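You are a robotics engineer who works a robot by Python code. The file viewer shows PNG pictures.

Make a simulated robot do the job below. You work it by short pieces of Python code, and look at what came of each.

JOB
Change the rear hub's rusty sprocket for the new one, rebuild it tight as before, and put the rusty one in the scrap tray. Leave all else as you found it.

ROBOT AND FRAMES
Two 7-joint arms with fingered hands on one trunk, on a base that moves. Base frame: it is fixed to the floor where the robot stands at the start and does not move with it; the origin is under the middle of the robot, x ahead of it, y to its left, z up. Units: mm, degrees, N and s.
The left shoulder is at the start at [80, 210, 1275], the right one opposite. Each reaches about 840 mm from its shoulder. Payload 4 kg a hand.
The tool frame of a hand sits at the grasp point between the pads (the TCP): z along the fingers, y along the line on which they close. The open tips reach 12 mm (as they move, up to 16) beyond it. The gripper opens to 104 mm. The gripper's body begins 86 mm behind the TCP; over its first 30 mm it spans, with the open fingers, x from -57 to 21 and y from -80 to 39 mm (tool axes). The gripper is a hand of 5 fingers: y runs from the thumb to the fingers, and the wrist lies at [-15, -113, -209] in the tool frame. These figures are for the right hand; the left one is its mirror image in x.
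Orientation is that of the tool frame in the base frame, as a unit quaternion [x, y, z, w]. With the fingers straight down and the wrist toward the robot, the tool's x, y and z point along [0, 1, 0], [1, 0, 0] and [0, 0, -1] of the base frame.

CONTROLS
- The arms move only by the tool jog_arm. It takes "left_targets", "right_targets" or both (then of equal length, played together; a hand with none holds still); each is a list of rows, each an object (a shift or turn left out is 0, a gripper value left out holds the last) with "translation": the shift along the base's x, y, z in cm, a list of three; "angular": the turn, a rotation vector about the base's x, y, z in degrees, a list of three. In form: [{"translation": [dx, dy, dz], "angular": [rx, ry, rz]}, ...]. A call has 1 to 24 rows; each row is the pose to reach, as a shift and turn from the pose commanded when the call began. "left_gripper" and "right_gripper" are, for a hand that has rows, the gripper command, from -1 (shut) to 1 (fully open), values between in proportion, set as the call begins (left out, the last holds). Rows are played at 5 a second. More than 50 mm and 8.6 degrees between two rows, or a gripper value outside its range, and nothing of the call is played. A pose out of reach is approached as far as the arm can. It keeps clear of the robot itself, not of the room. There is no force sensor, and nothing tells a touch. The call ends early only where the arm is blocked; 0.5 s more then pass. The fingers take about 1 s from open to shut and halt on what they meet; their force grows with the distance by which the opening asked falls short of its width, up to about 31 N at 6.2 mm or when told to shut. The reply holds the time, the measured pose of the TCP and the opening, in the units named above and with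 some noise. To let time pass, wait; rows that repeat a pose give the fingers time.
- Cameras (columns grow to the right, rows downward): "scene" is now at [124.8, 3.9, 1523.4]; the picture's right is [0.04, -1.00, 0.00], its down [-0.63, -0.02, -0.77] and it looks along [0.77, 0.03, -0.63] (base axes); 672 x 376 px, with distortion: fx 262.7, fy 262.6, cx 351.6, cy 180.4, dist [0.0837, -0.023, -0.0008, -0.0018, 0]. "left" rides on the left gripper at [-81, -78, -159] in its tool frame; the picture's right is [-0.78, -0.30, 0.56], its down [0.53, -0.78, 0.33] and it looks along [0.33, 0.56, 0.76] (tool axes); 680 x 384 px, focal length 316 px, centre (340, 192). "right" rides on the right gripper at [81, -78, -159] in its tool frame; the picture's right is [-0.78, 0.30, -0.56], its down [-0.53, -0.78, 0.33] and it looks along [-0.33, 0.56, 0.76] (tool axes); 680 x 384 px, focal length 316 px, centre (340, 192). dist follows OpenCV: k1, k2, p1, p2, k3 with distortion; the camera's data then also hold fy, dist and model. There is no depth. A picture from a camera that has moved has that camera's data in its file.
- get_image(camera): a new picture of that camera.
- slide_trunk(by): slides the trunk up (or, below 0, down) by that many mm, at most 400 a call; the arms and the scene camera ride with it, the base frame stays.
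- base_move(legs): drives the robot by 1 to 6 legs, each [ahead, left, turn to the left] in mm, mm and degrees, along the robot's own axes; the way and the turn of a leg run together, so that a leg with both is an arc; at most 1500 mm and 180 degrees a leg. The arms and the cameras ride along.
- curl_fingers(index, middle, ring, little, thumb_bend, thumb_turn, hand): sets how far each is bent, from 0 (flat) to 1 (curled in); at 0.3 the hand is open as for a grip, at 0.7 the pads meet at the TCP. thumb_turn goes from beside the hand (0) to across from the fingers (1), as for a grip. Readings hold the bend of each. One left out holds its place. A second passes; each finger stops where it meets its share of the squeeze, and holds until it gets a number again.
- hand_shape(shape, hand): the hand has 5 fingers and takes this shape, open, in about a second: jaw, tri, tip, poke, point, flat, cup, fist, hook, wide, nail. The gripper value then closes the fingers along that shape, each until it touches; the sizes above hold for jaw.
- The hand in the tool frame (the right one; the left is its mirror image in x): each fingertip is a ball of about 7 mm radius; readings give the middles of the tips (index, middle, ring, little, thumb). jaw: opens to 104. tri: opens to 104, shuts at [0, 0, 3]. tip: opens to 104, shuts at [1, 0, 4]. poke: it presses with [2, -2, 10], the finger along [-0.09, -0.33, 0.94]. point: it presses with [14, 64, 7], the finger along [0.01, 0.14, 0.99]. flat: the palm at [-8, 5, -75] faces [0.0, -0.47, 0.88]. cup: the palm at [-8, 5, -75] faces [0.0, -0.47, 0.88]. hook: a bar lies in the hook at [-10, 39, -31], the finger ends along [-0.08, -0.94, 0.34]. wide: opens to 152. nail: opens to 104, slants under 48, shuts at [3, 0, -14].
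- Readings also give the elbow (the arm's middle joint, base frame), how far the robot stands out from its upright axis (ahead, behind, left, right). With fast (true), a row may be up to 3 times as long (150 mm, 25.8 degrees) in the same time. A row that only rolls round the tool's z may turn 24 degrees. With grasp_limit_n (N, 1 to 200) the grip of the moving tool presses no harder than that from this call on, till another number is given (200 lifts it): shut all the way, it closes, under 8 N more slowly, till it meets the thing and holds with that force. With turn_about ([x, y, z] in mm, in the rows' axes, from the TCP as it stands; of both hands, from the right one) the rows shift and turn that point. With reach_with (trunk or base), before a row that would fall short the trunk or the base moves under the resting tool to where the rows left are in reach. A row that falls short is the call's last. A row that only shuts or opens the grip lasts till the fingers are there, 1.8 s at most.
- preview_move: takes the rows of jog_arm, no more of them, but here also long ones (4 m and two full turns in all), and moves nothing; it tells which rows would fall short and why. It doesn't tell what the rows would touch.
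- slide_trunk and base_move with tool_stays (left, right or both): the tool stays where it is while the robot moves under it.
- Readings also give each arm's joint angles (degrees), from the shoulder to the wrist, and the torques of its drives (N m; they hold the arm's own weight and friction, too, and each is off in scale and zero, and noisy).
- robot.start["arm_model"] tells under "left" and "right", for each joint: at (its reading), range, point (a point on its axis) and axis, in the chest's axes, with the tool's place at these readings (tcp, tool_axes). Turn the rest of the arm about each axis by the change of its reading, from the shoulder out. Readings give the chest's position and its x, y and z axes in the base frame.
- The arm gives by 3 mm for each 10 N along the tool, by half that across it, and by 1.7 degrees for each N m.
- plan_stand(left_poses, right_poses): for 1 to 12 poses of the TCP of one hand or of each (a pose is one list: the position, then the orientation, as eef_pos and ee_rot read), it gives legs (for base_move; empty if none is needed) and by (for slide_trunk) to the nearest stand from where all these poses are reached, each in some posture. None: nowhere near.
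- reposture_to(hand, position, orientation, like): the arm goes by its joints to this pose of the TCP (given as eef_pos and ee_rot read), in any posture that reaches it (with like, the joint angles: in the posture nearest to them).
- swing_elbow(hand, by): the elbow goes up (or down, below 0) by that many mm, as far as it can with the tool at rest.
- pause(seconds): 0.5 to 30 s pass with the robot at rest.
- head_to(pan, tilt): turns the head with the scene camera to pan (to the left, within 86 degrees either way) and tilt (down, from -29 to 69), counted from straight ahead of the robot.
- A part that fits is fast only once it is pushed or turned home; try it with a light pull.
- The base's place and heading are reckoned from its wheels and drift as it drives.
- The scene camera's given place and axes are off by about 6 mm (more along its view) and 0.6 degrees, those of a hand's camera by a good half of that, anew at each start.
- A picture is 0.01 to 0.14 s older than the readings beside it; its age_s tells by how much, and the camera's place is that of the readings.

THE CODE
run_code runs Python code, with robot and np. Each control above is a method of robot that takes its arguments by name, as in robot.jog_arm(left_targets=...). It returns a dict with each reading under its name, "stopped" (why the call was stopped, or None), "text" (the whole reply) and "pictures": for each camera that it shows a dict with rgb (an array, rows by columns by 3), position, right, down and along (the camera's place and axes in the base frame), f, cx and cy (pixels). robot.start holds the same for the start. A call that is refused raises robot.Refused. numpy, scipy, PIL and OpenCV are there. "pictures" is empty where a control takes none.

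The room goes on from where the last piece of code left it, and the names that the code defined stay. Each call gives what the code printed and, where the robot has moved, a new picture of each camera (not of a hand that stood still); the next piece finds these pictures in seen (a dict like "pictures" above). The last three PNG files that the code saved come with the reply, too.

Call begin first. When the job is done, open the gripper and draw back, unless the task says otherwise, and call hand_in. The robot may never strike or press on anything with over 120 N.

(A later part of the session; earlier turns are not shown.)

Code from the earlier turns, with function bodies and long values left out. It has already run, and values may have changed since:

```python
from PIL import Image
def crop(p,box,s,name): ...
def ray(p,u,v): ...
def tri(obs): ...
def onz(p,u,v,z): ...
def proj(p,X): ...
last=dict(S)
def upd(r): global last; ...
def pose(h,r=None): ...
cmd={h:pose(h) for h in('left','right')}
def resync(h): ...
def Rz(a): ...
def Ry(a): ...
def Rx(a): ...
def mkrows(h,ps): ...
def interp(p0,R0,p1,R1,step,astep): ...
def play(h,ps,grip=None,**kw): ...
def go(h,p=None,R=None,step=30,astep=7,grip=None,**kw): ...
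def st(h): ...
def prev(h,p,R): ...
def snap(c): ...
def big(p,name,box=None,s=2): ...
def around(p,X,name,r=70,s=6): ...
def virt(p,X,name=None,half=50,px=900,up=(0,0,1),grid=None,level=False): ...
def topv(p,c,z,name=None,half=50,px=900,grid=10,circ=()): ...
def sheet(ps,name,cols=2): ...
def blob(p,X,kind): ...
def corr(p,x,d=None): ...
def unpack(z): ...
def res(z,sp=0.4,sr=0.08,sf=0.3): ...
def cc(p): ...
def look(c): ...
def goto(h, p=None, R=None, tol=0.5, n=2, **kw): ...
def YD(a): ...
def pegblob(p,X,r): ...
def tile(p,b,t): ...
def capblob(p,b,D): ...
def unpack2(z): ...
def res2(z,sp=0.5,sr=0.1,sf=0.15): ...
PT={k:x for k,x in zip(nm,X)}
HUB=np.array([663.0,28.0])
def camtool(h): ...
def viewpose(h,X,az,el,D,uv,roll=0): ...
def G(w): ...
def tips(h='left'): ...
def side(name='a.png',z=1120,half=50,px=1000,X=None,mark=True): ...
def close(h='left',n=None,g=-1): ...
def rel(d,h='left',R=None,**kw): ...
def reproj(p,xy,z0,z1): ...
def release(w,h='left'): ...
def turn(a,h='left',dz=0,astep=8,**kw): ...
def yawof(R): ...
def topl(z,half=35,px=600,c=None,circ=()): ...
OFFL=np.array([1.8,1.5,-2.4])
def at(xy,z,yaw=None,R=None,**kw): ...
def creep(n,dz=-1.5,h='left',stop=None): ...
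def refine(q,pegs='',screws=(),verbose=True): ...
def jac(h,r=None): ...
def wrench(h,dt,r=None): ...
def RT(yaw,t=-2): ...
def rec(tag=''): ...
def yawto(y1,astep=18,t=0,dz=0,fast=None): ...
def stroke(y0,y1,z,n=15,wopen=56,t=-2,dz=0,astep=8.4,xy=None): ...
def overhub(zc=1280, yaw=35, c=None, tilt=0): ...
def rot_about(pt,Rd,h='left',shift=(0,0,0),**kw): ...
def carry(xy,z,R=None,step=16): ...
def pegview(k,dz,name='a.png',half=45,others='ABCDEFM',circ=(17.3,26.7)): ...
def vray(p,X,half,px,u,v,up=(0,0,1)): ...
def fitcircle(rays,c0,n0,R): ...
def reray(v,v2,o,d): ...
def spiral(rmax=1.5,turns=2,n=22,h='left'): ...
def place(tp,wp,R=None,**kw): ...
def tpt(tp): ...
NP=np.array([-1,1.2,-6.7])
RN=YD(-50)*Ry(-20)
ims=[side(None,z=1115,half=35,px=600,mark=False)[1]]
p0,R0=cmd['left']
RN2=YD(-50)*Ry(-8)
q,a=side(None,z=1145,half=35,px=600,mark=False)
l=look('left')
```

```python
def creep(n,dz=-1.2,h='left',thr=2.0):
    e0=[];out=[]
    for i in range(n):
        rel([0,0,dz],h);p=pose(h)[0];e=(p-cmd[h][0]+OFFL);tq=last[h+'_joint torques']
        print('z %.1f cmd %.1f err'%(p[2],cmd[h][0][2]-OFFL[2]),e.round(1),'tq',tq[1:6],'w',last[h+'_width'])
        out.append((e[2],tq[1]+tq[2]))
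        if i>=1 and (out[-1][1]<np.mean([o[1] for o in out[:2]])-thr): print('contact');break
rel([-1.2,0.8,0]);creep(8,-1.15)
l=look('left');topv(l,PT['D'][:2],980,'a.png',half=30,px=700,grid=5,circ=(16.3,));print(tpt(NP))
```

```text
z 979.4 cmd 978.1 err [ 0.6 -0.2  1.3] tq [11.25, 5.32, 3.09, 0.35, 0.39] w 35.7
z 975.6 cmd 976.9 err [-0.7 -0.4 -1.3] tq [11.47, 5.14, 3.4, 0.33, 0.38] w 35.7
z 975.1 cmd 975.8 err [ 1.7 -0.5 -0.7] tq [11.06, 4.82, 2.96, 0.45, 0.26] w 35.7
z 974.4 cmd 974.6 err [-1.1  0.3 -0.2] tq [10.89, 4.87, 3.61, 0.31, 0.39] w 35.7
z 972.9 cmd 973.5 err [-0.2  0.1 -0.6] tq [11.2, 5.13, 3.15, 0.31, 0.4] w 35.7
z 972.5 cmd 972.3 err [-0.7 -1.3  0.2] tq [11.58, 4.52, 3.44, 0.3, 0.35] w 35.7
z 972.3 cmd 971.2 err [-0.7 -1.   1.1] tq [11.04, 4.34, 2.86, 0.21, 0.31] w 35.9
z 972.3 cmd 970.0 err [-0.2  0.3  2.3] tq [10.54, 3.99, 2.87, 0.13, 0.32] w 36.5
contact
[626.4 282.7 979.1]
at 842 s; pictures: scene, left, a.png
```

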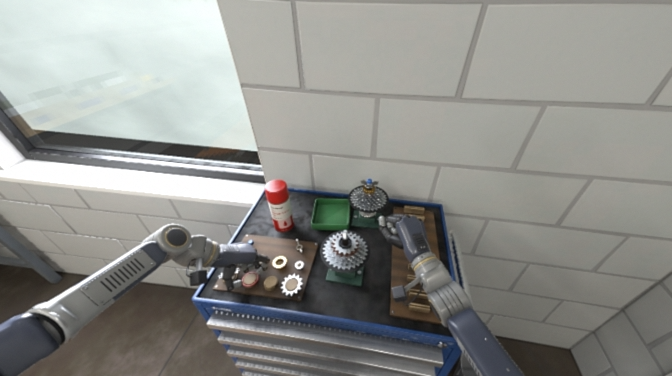

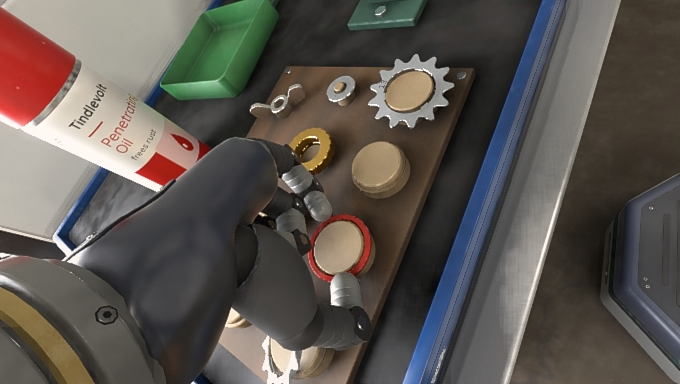

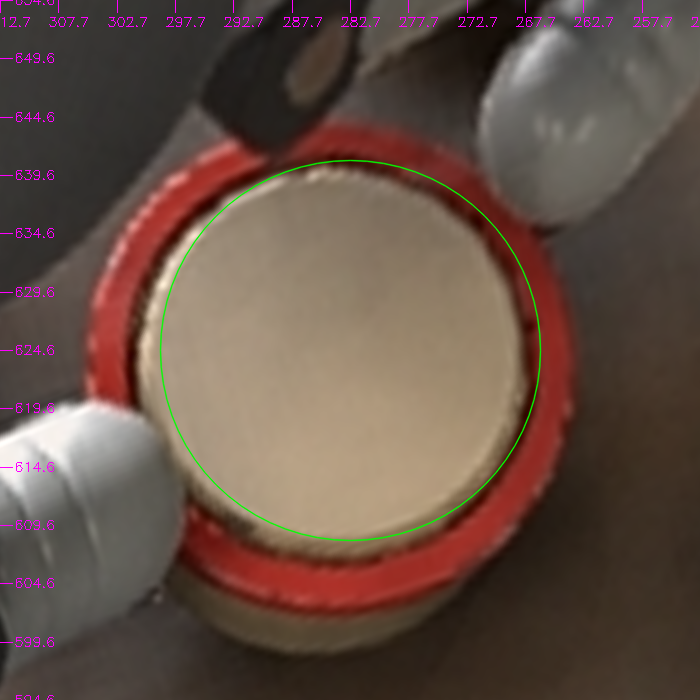

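```python
rel([0,0,2]);release(46);rel([0,0,25],step=6)
a=topl(979.5,half=30,c=PT['D'][:2],circ=(21,))
rel([0,0,70]);at([640,220],1180,R=YD(-50));upd(robot.hand_shape(shape='tri',hand='left'))
at(HUB,1175,grip=G(57));at(HUB,1115,step=15);at(HUB,1102,step=4);creep(4,-1.1,thr=9);rec()
ims=[a,side(None,z=1100,half=45,px=600)[1]]
close(n=10);rec();ims.append(side(None,z=1100,half=45,px=600)[1])
rel([0,0,8],step=2);rec()
Image.fromarray(np.hstack(ims)).save('a.png');side('b.png',z=1100,half=45,px=900,mark=False);
```

```text
z 1102.5 cmd 1100.9 err [ 0.1 -0.4  1.6] tq [11.74, 5.74, 1.47, -0.33, 0.98] w 57.1
z 1102.0 cmd 1099.8 err [ 0.5 -0.3  2.2] tq [11.55, 5.8, 1.5, -0.18, 0.92] w 57.4
z 1100.0 cmd 1098.7 err [0.  0.2 1.3] tq [10.94, 5.39, 1.17, -0.16, 0.55] w 57.9
z 1099.4 cmd 1097.6 err [ 0.6 -0.5  1.8] tq [10.9, 4.49, 1.19, -0.32, 0.56] w 58.2
 -50.0 err [ 0.6 -0.5  1.8] rerr -0.1 tq [0.27, 10.9, 4.49, 1.19, -0.32, 0.56, 0.22] [[-9.1, 36.0, 3.9], [9.4, 36.3, 3.3], [-0.3, -36.9, 3.0]]
closed w 50.2 tips [[-7.6, 32.7, 4.7], [8.9, 32.9, 3.3]] [-0.2, -31.3, 3.4]
 -50.0 err [ 0.2 -1.1  4.2] rerr -0.1 tq [0.2, 10.72, 3.83, 0.72, -0.22, -0.02, 0.19] [[-7.6, 32.7, 4.7], [8.9, 32.9, 3.3], [-0.2, -31.3, 3.4]]
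 -50.0 err [-0.2  1.3 -0.7] rerr -0.1 tq [0.52, 12.38, 5.67, 2.06, -0.02, 0.46, 0.26] [[-8.8, 29.6, 4.0], [9.0, 33.4, 4.0], [0.3, -29.7, 3.0]]
at 859 s; pictures: scene, left, a.png, b.png
```

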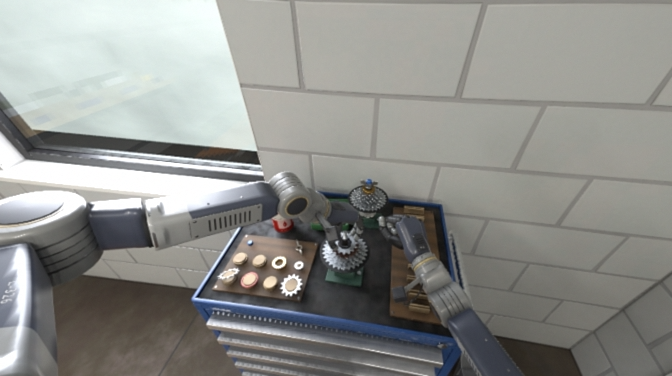

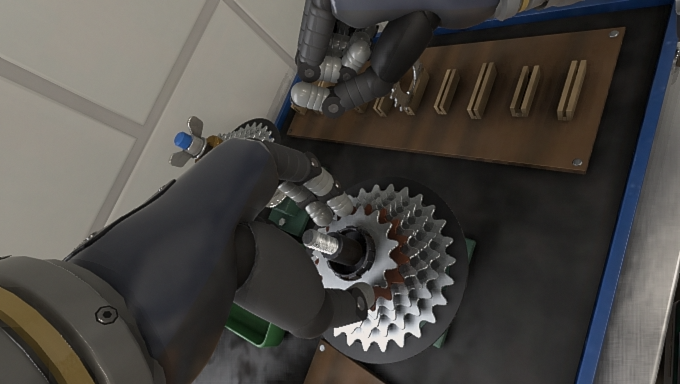

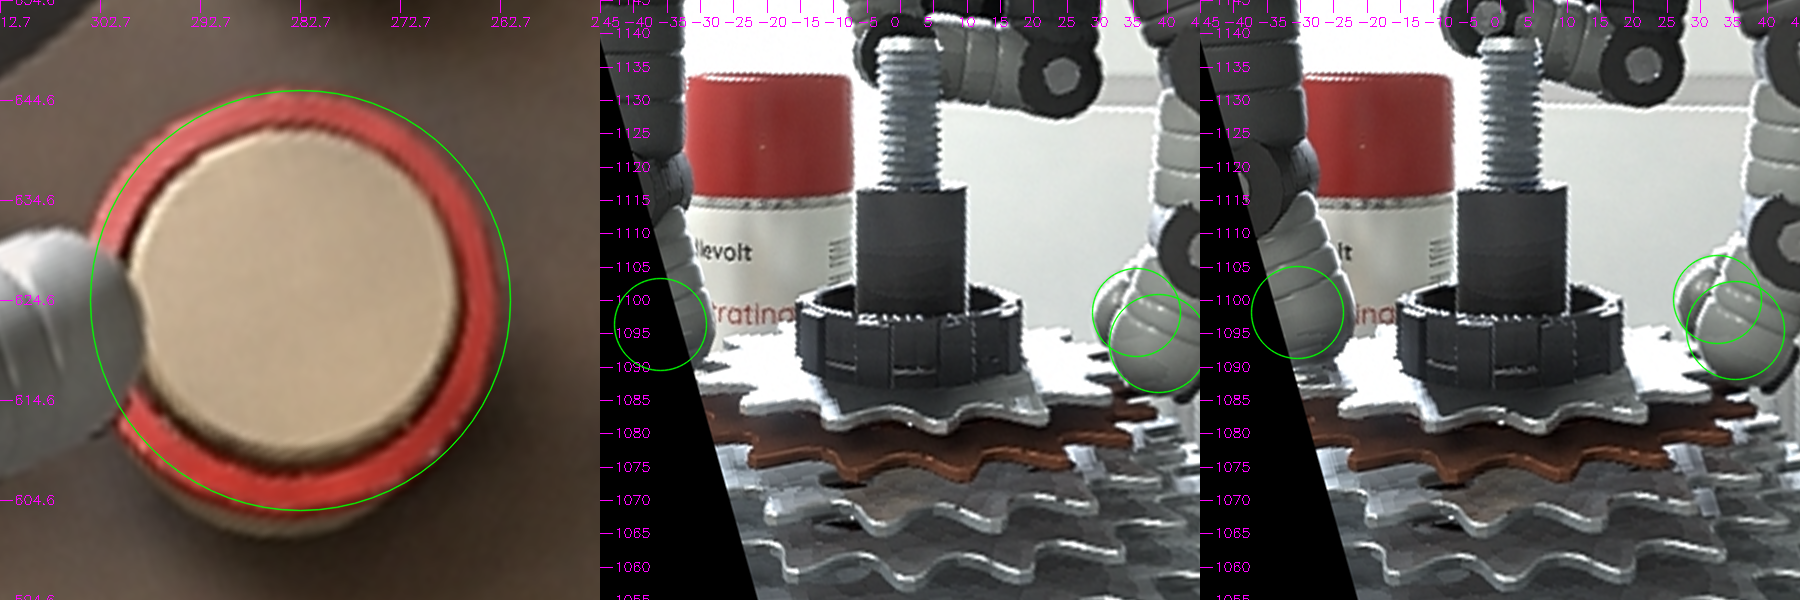

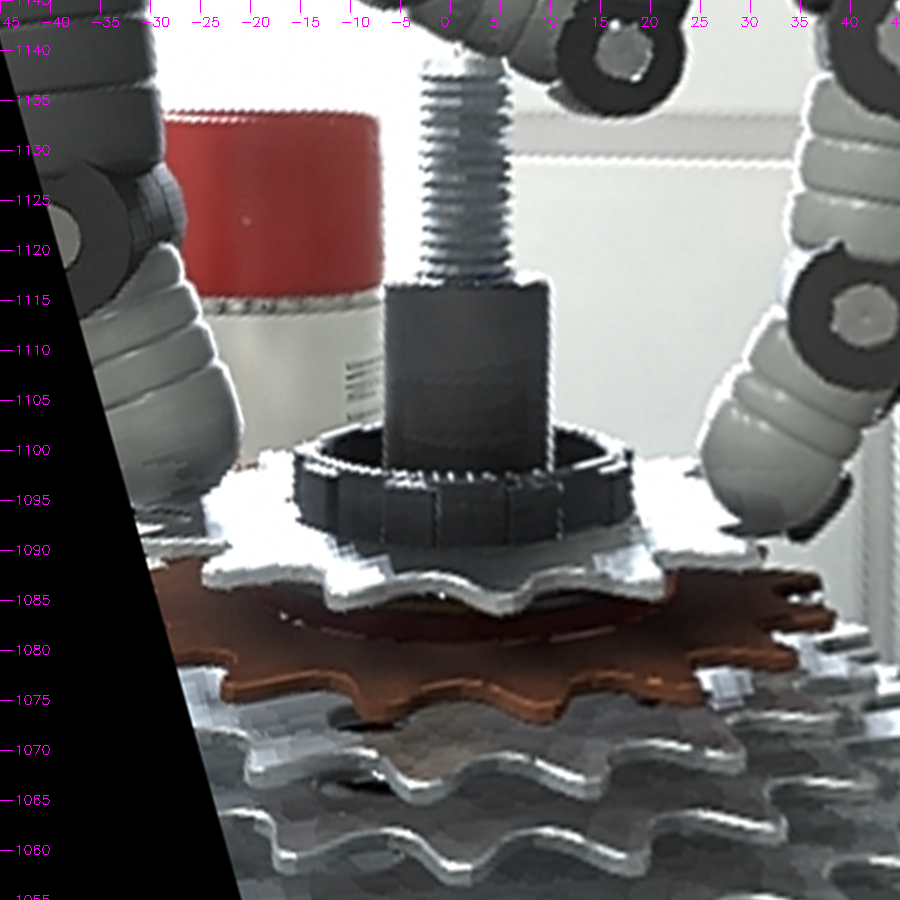

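```python
rel([0,0,18],step=2);rec()
OBS=viewpose('right',[*HUB,1112],40,5,180,(150,180),-18);goto('right',OBS[0],OBS[1],astep=3,step=8);print(OBS[0])
ims=[side(None,z=1115,half=45,px=850,mark=False)[1]]
p0,R0=cmd['left']
play('left',[(p0+[0,0,d],R0) for d in (8,0,8,0)]+[(p0+[d,0,0],R0) for d in (3,-3,3,0)]);upd(robot.pause(seconds=4));rec()
ims.append(side(None,z=1115,half=45,px=850,mark=False)[1])
Image.fromarray(np.hstack(ims)).save('a.png')
Image.fromarray(topl(pose('left')[0][2]-10,half=42,px=800,circ=(17.3,33))).save('b.png')
```

```text
-50.0 err [0.4 0.1 0.3] rerr -0.1 tq [-0.26, 12.56, 5.93, 0.93, -0.11, 0.79, 0.18] [[-8.8, 29.6, 4.0], [7.8, 33.1, 3.6], [0.3, -29.7, 3.0]]
[ 717.31  -62.86 1103.38]
 -50.0 err [-0.5 -0.1 -0.9] rerr -0.1 tq [0.33, 12.27, 5.79, 1.78, -0.27, 0.91, 0.26] [[-8.8, 29.6, 4.0], [7.8, 33.1, 3.6], [0.3, -29.7, 3.0]]
at 869 s; pictures: scene, right, left, a.png, b.png
```

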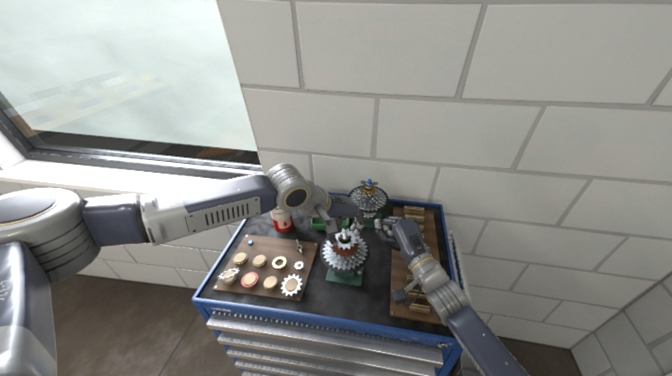

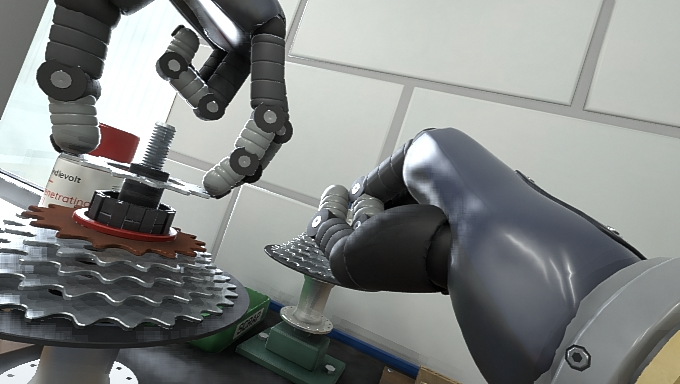

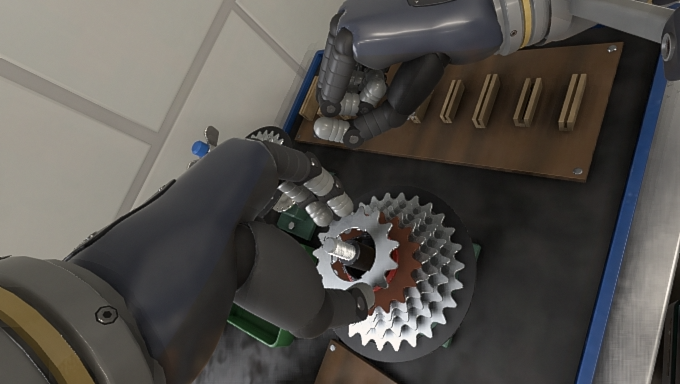

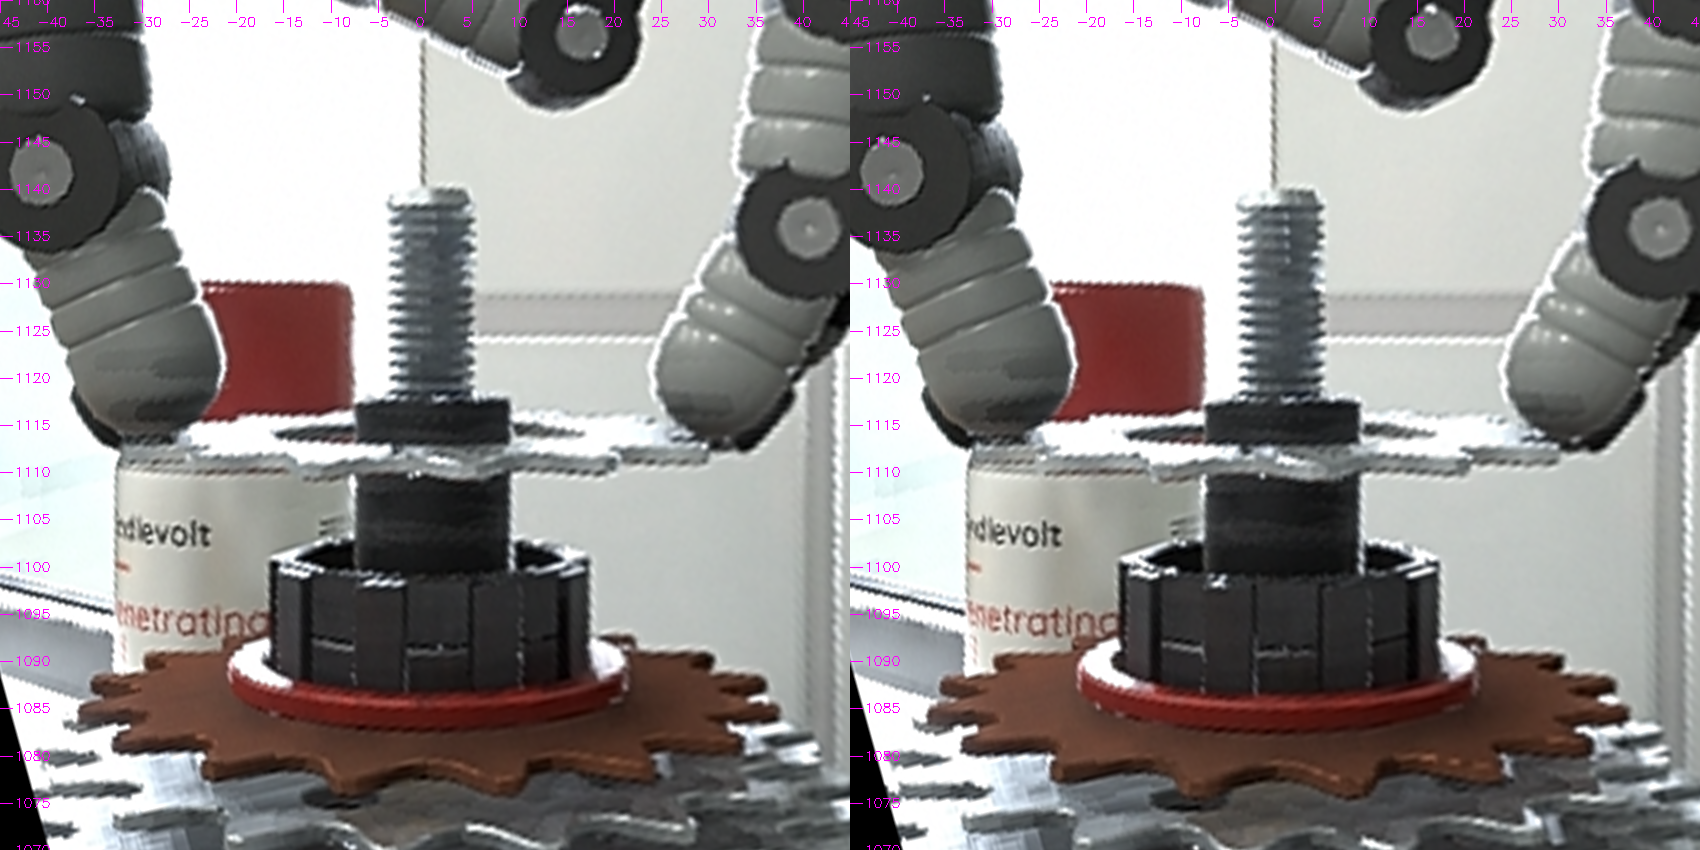

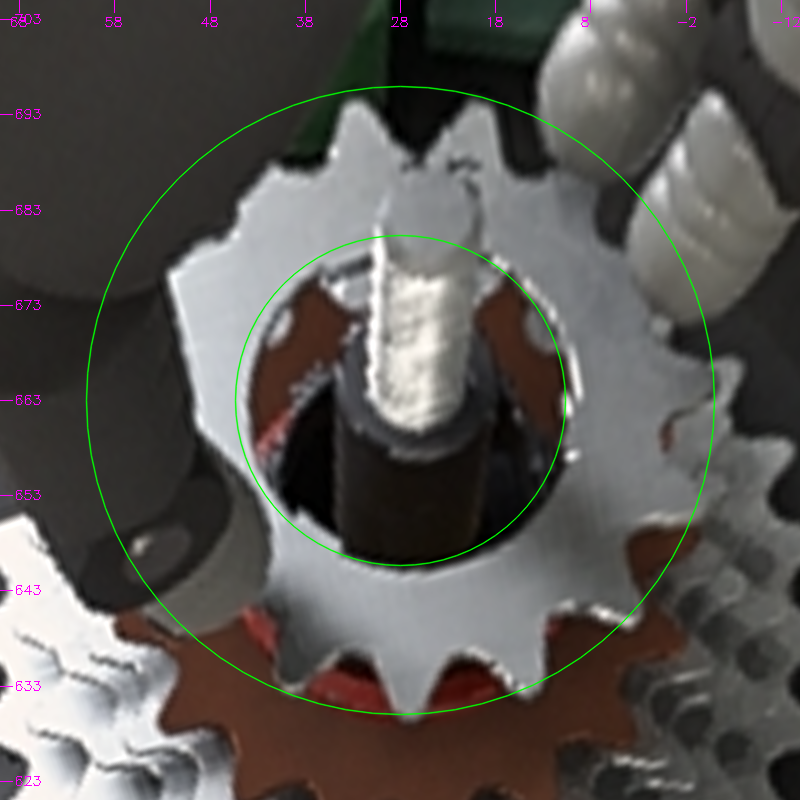

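```python
rel([0,0,40],step=5);rec()
carry([675,200],1165);carry(PT['B'][:2]+[1,1],1120);carry(PT['B'][:2]+[1,1],1010,step=12);rec()
l2=pegview('B',-10.3,others='E',circ=(17.3,33))
```

```text
-50.0 err [ 0.5  0.5 -0.2] rerr -0.1 tq [0.62, 12.37, 6.15, 1.48, -0.34, 0.79, 0.31] [[-8.8, 29.6, 4.0], [7.8, 33.1, 3.6], [0.3, -29.7, 3.0]]
 -50.0 err [-0.5  0.5  0.4] rerr -0.0 tq [-0.08, 12.59, 5.31, 2.79, 0.38, 0.47, 0.21] [[-8.8, 29.6, 4.0], [7.8, 33.1, 3.6], [0.3, -29.7, 3.0]]
refine ['E'] [-0.93 -0.08 -0.2  -0.    0.05 -0.02] rms 0.03
plate z 999.902393417849
at 879 s; pictures: scene, left, a.png
```

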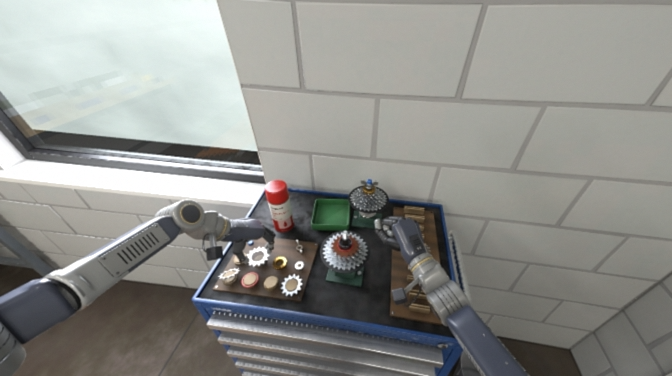

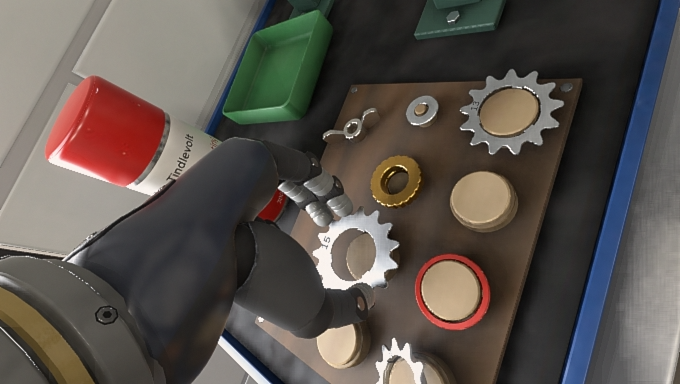

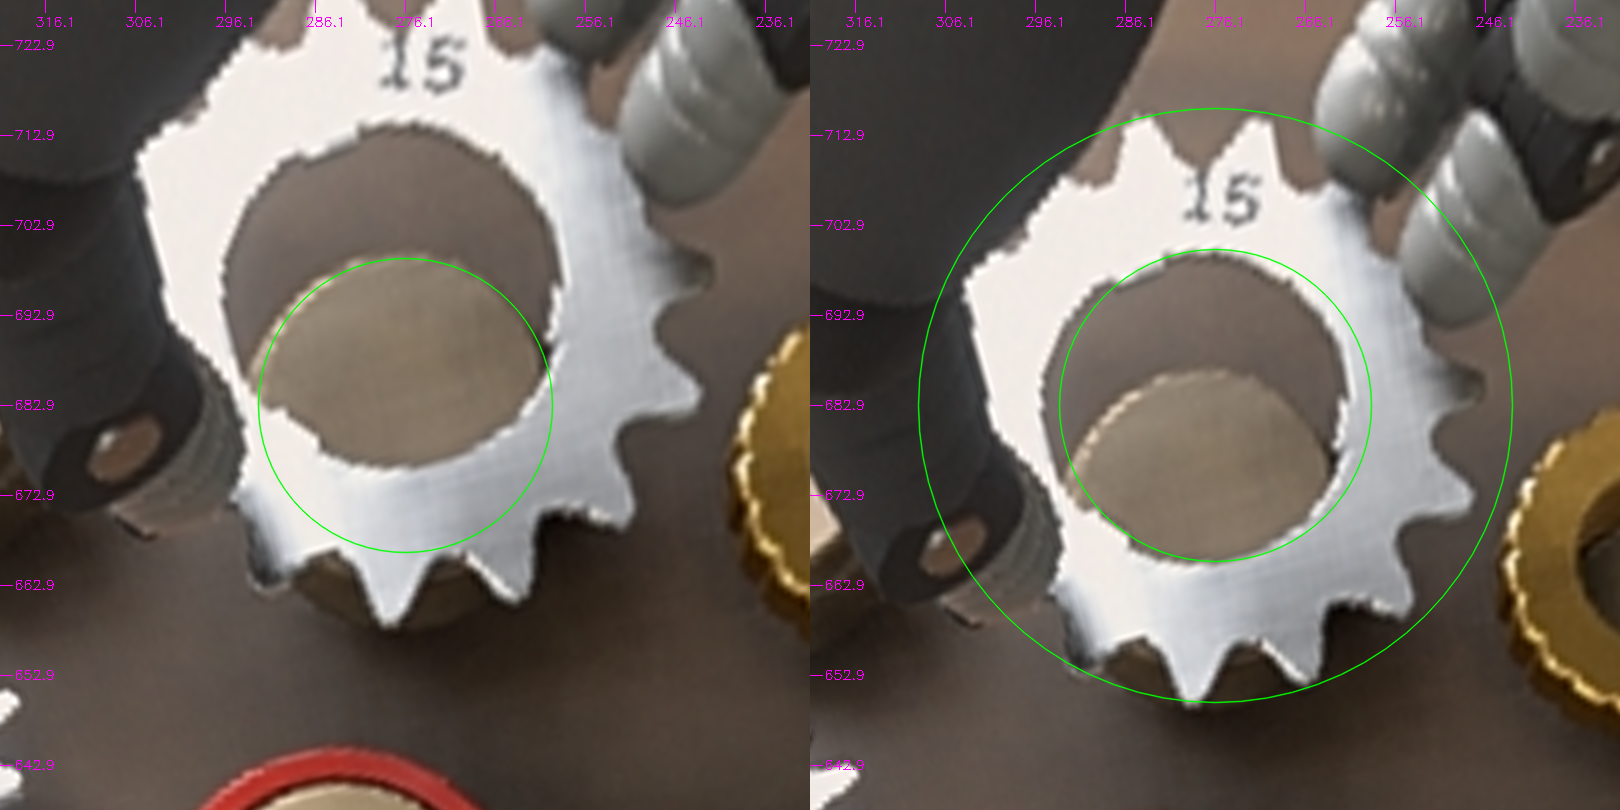

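```python
rel([0.5,-1.4,-14.5],step=5);rec()
a=topl(982,half=25,px=700,c=PT['B'][:2],circ=(16.3,))
creep(6,-1.1);rec()
b=topl(982,half=25,px=700,c=PT['B'][:2],circ=(16.3,))
Image.fromarray(np.hstack([a,b])).save('a.png')
```

```text
-50.0 err [0.2 2.9 1.1] rerr -0.0 tq [-0.14, 12.91, 4.97, 3.23, 0.25, 0.44, 0.27] [[-8.8, 29.6, 4.0], [7.8, 33.1, 3.6], [0.3, -29.7, 3.0]]
z 995.6 cmd 994.4 err [-0.9  0.6  1.2] tq [12.67, 4.87, 3.67, 0.28, 0.53] w 46.5
z 994.6 cmd 993.3 err [-0.7  0.2  1.3] tq [11.21, 3.65, 2.74, 0.04, 0.17] w 46.5
z 994.6 cmd 992.2 err [-0.6  0.2  2.4] tq [10.93, 2.92, 2.23, -0.23, 0.12] w 46.5
contact
 -50.0 err [-0.6  0.2  2.4] rerr -0.0 tq [1.14, 10.93, 2.92, 2.23, -0.23, 0.12, 0.19] [[-9.3, 30.3, 3.2], [7.8, 33.1, 3.6], [0.3, -29.7, 3.0]]
at 883 s; pictures: scene, left, a.png
```

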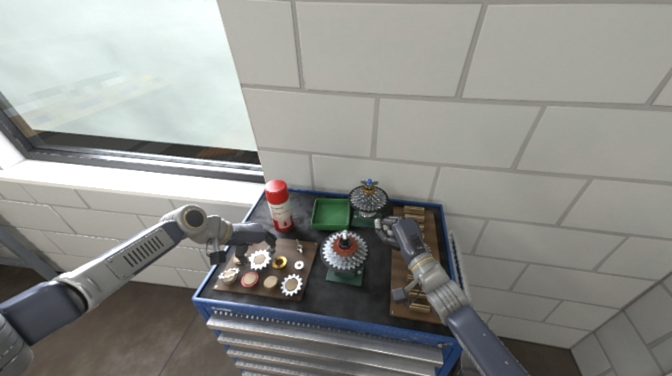

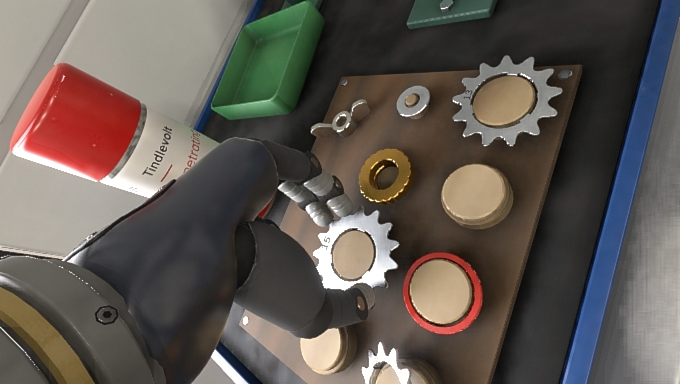

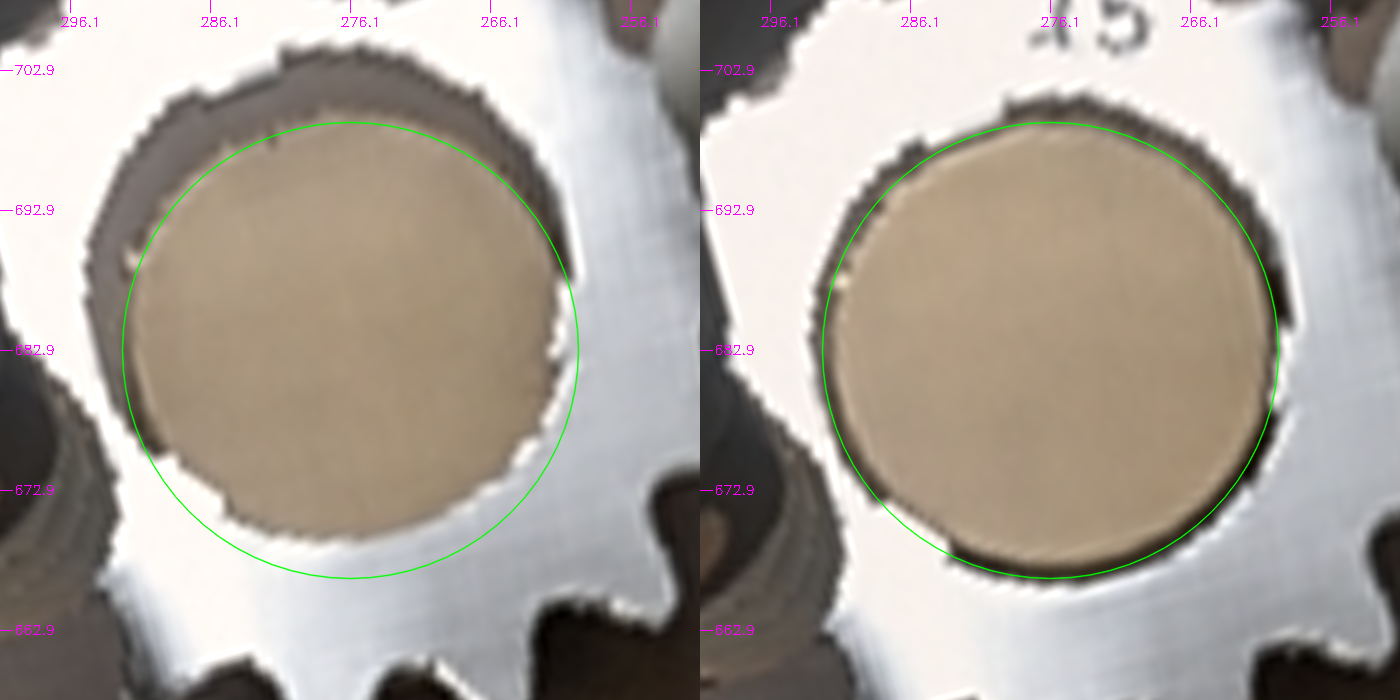

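```python
rel([0,0,2],step=1);release(56);release(70);rel([0,0,25],step=6)
a=topl(982.4,half=40,c=PT['B'][:2],circ=(17.3,))
rel([0,0,70]);at([660,220],1180,R=YD(-50));upd(robot.hand_shape(shape='nail',hand='left'))
NP=np.array([-1,-0.6,-6.7])
place(NP,[*HUB,1175],RN,grip=G(46),astep=8);place(NP,[*HUB,1120],step=12);place(NP,[*HUB,1092],step=5);rec();print(tpt(NP))
ims=[a,side(None,z=1105,half=45,px=600)[1],topl(1092,half=40)]
Image.fromarray(np.hstack(ims)).save('a.png')
```

```text
-50.0 err [ 0.4 -0.4  0.6] rerr -0.1 tq [0.81, 13.17, 5.39, 2.64, 0.19, 0.66, 0.3] [[-1.3, 29.6, -14.1], [9.5, -3.3, -47.1], [-1.0, -31.0, -15.6]]
[ 663.4   27.6 1092.6]
at 897 s; pictures: scene, left, a.png
```

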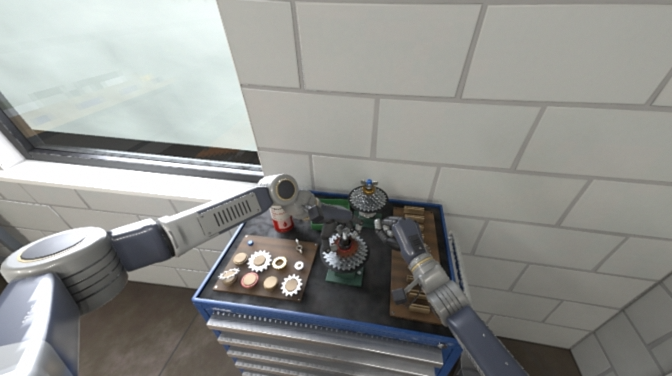

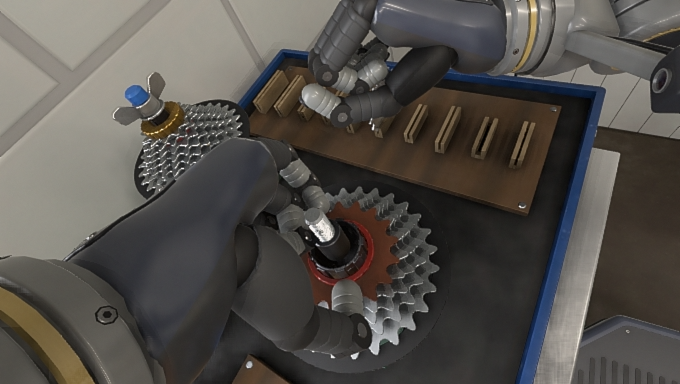

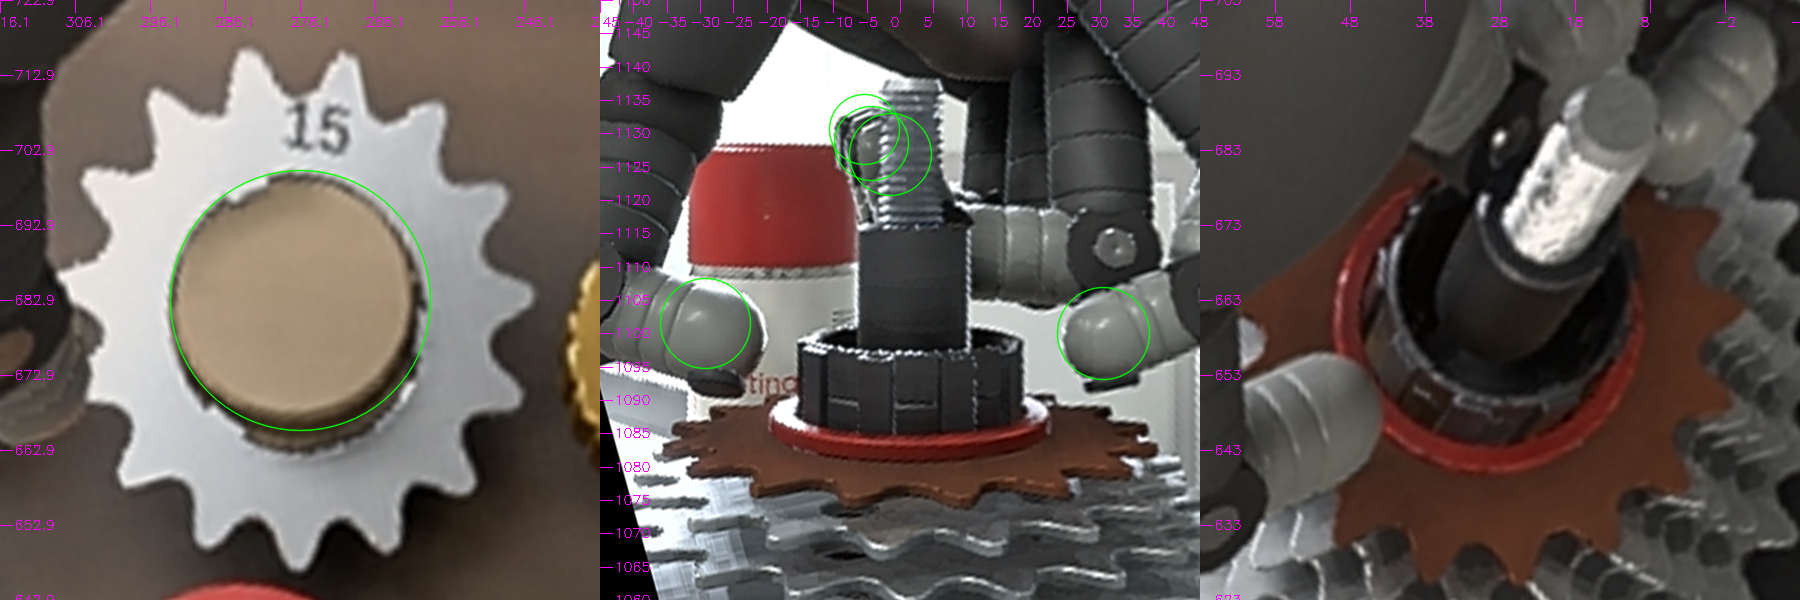

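```python
rel([0,0,-3.5],step=2);creep(3,-1.2,thr=9);print(last['left_fingertips'])
ims=[side(None,z=1100,half=40,px=600,mark=False)[1]]
close(n=5);rec();ims.append(side(None,z=1100,half=40,px=600,mark=False)[1])
rel([0,0,7],step=2.4);rec();ims.append(side(None,z=1100,half=40,px=600,mark=False)[1])
Image.fromarray(np.hstack(ims)).save('a.png')
```

```text
z 1081.5 cmd 1080.7 err [-0.6  0.   0.8] tq [12.4, 5.09, 2.49, 0.13, 0.63] w 45.5
z 1081.2 cmd 1079.5 err [-0.2  0.1  1.7] tq [12.43, 4.36, 3.0, 0.01, 0.39] w 45.5
z 1081.2 cmd 1078.3 err [-0.5  0.1  2.9] tq [11.27, 3.91, 2.23, 0.05, 0.18] w 45.7
[[-1.3, 29.6, -14.1], [9.5, -3.3, -47.1], [24.8, -7.4, -54.9], [36.1, -9.3, -62.0], [-1.0, -31.0, -15.6]]
closed w 35.9 tips [[-1.8, 24.3, -13.6], [9.4, -3.6, -55.9]] [-1.7, -26.9, -14.7]
 -50.0 err [0.4 0.1 1.6] rerr -0.1 tq [-0.33, 11.42, 3.91, 2.44, -0.03, 0.33, 0.19] [[-1.8, 24.3, -13.6], [9.4, -3.6, -55.9], [-1.7, -26.9, -14.7]]
 -50.0 err [1.  1.  0.1] rerr -0.1 tq [-0.27, 12.81, 5.35, 3.33, 0.62, 0.38, 0.26] [[-2.1, 25.0, -13.0], [8.2, -3.1, -53.6], [-0.8, -25.4, -14.9]]
at 902 s; pictures: scene, left, a.png
```

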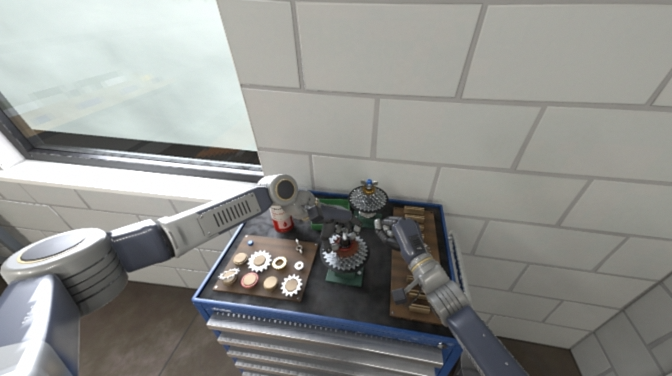

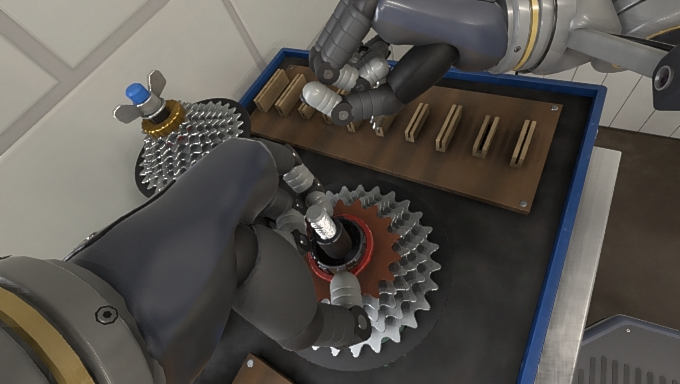

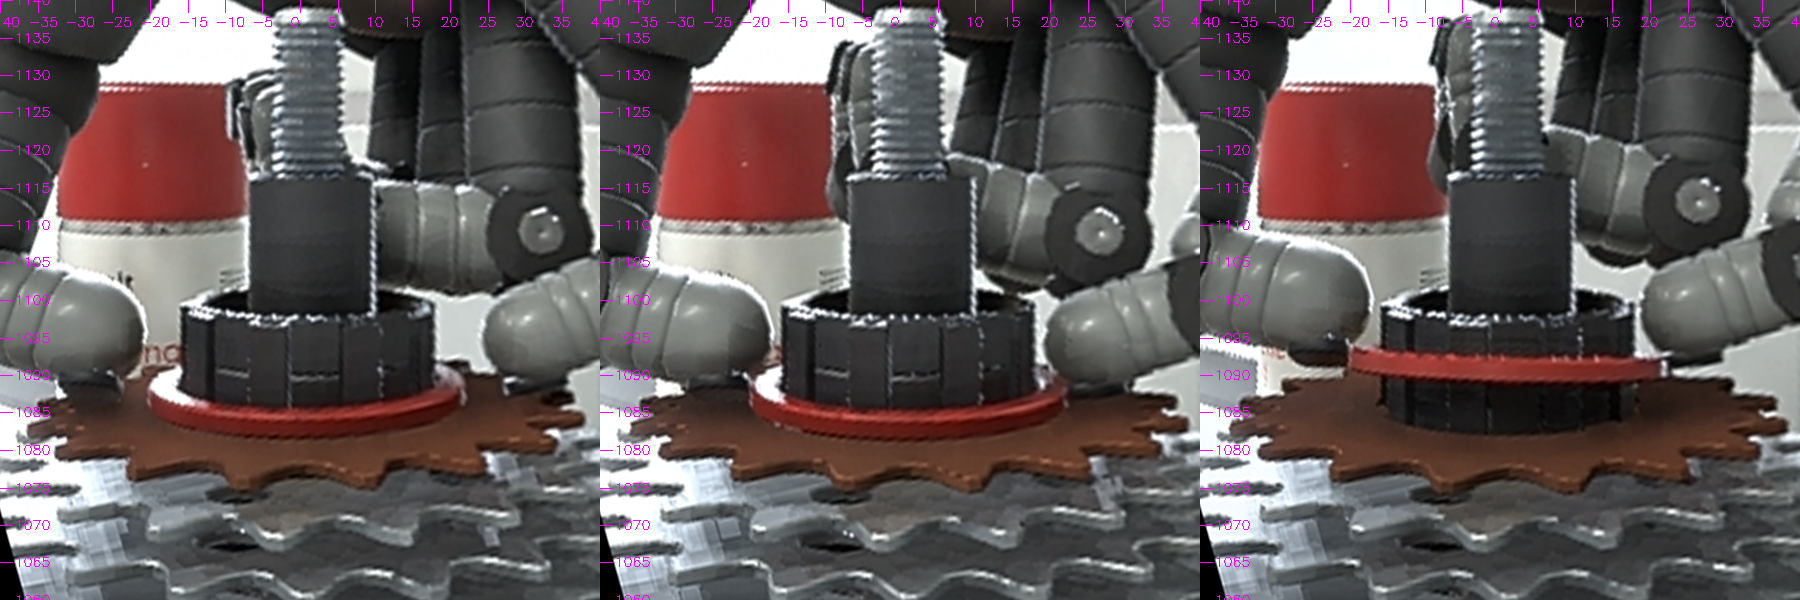

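```python
rel([0,0,10],step=1.5);rec();ims=[side(None,z=1105,half=35,px=600,mark=False)[1]]
rel([0,0,10],step=3);upd(robot.pause(seconds=3));rec();ims.append(side(None,z=1115,half=35,px=600,mark=False)[1]);print(tpt(NP))
ims.append(topl(tpt(NP)[2]+1,half=35,circ=(17.4,21)))
Image.fromarray(np.hstack(ims)).save('a.png')
```

```text
-50.0 err [ 0.8  0.7 -0.2] rerr -0.1 tq [-1.02, 12.72, 5.84, 3.88, 0.81, 0.46, 0.38] [[-2.1, 25.0, -13.0], [8.9, -3.3, -57.4], [-0.8, -25.4, -14.9]]
 -50.0 err [ 1.1 -0.2  1. ] rerr -0.1 tq [0.64, 12.96, 5.54, 2.11, 0.2, 0.67, 0.25] [[-1.8, 24.0, -13.2], [9.2, -2.5, -53.2], [-2.2, -26.5, -14.3]]
[ 664.1   27.8 1112.9]
at 908 s; pictures: scene, left, a.png
```

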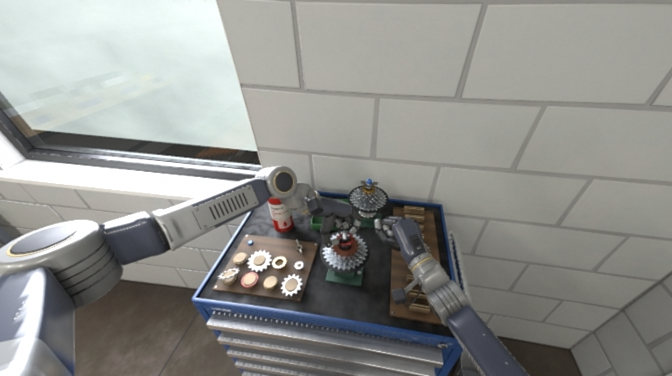

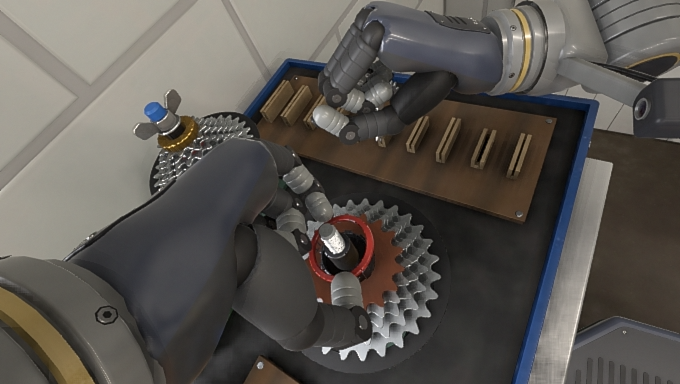

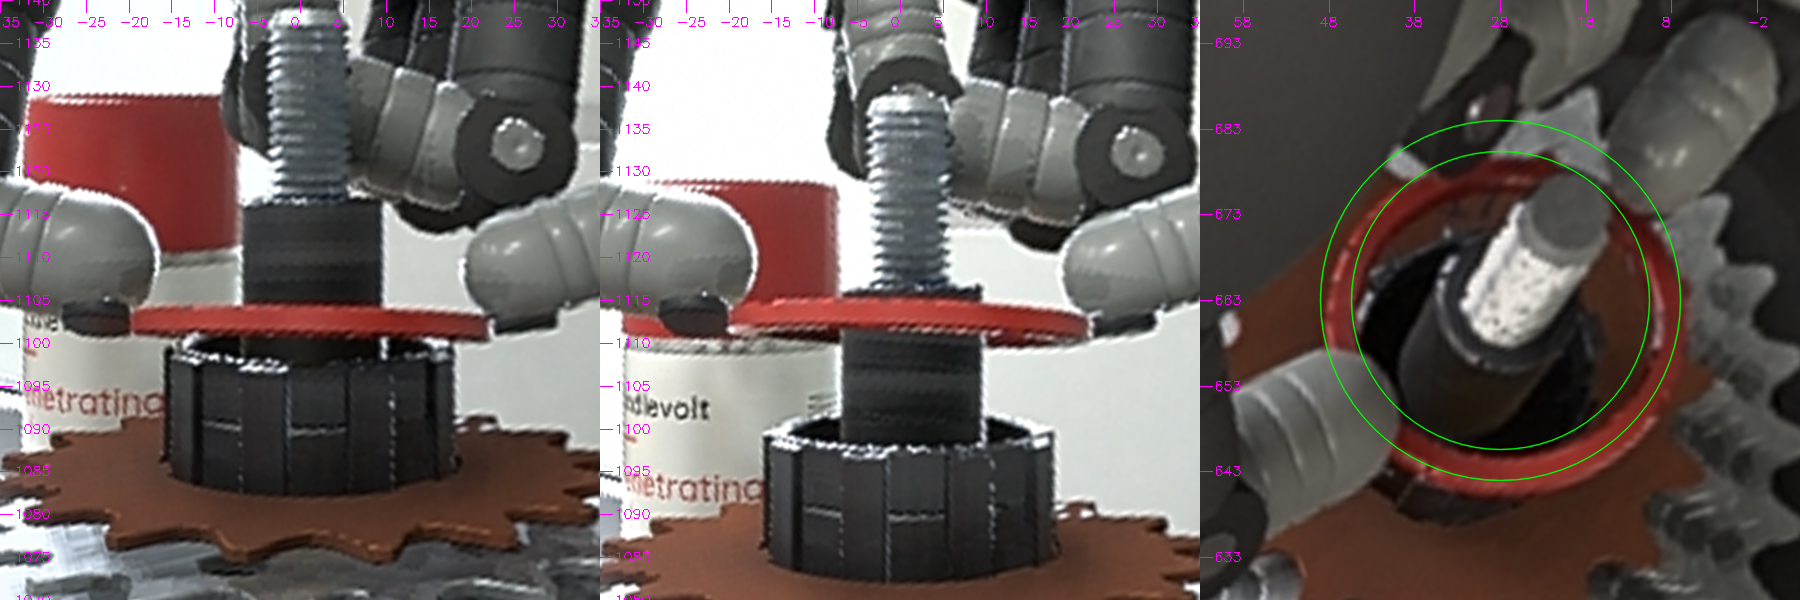

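```python
rel([0,0,36],step=5)
RN2=YD(-46)*Ry(-12)
place(NP,[*HUB,1152],RN2,astep=3);rec()
rel([0,0,15]);place(NP,[625,200,1165],step=16);place(NP,[*PT['E'][:2]+[1.5,0],1100],step=16);place(NP,[*PT['E'][:2]+[1.5,0],1003],step=12);place(NP,[*PT['E'][:2]+[1.5,0],987.5],step=5);rec();print(tpt(NP))
l=look('left');topv(l,PT['E'][:2],982,'a.png',half=25,px=800,grid=5,circ=(16.3,));print(l['position'])
```

```text
-46.0 err [-0.1 -0.9  1.6] rerr -0.0 tq [1.13, 12.86, 6.11, 1.32, -0.12, 0.9, 0.25] [[-1.8, 24.0, -13.2], [9.2, -2.5, -53.2], [-2.2, -26.5, -14.3]]
 -46.0 err [0.4 0.3 0.7] rerr 0.1 tq [0.25, 10.87, 4.83, 3.43, 0.22, 0.5, 0.3] [[-1.8, 24.0, -13.2], [9.2, -2.5, -53.2], [-2.2, -26.5, -14.3]]
[619.8 226.  988.2]
[ 527.68  250.18 1156.68]
at 920 s; pictures: scene, left, a.png
```

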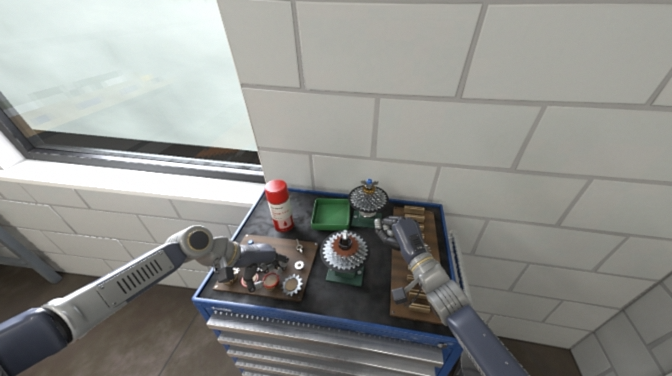

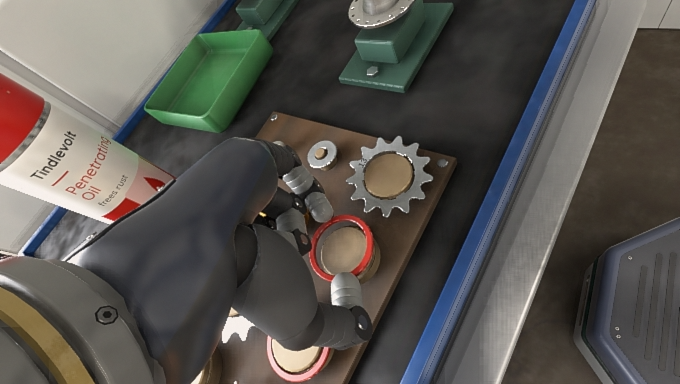

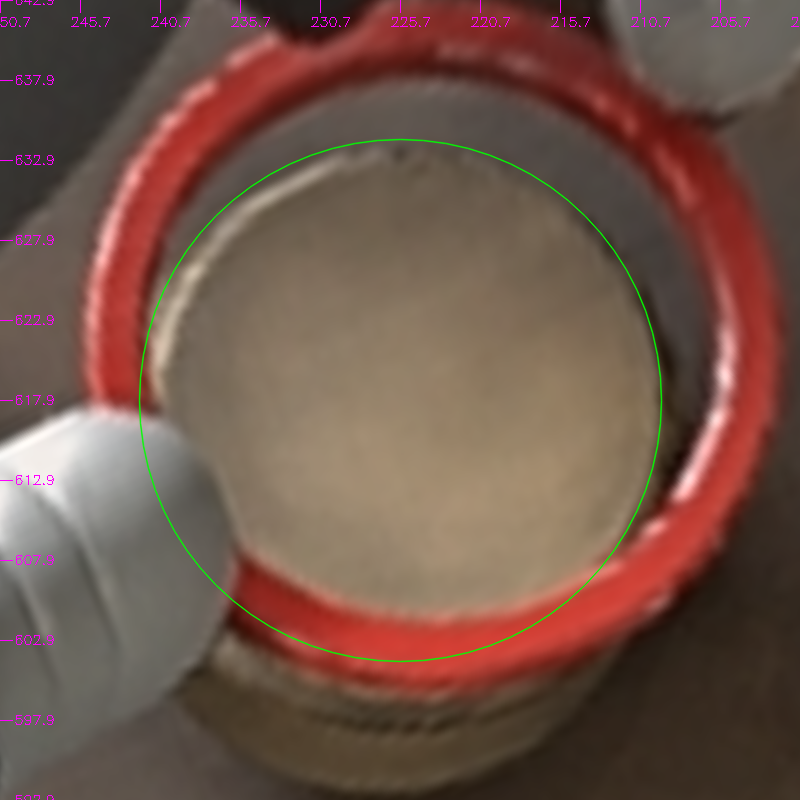

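```python
rel([-0.3,0.3,-2]);creep(8,-1.15);print(tpt(NP))
a=topl(980,half=30,c=PT['E'][:2],circ=(16.3,))
Image.fromarray(a).save('a.png')
```

```text
z 978.3 cmd 977.6 err [1.  0.4 0.7] tq [10.84, 5.17, 3.17, 0.32, 0.51] w 35.0
z 977.6 cmd 976.4 err [-0.5  0.   1.2] tq [10.8, 4.87, 3.57, 0.26, 0.5] w 35.0
z 977.4 cmd 975.3 err [ 0.1 -0.1  2.1] tq [10.83, 5.18, 3.28, 0.27, 0.52] w 35.0
z 975.2 cmd 974.1 err [-0.3 -0.8  1.1] tq [10.47, 5.07, 3.23, 0.44, 0.39] w 35.0
z 973.4 cmd 973.0 err [-0.8  0.   0.4] tq [10.96, 5.06, 3.36, 0.3, 0.36] w 35.0
z 973.5 cmd 971.8 err [-0.8  0.1  1.7] tq [11.35, 4.93, 3.48, 0.31, 0.45] w 35.0
z 974.1 cmd 970.7 err [ 0.1 -0.3  3.4] tq [10.53, 4.82, 3.65, 0.31, 0.47] w 35.0
z 972.4 cmd 969.5 err [-0.3 -0.2  2.9] tq [9.67, 4.38, 2.88, 0.12, 0.38] w 35.1
[618.8 225.9 979.2]
at 924 s; pictures: scene, left, a.png
```

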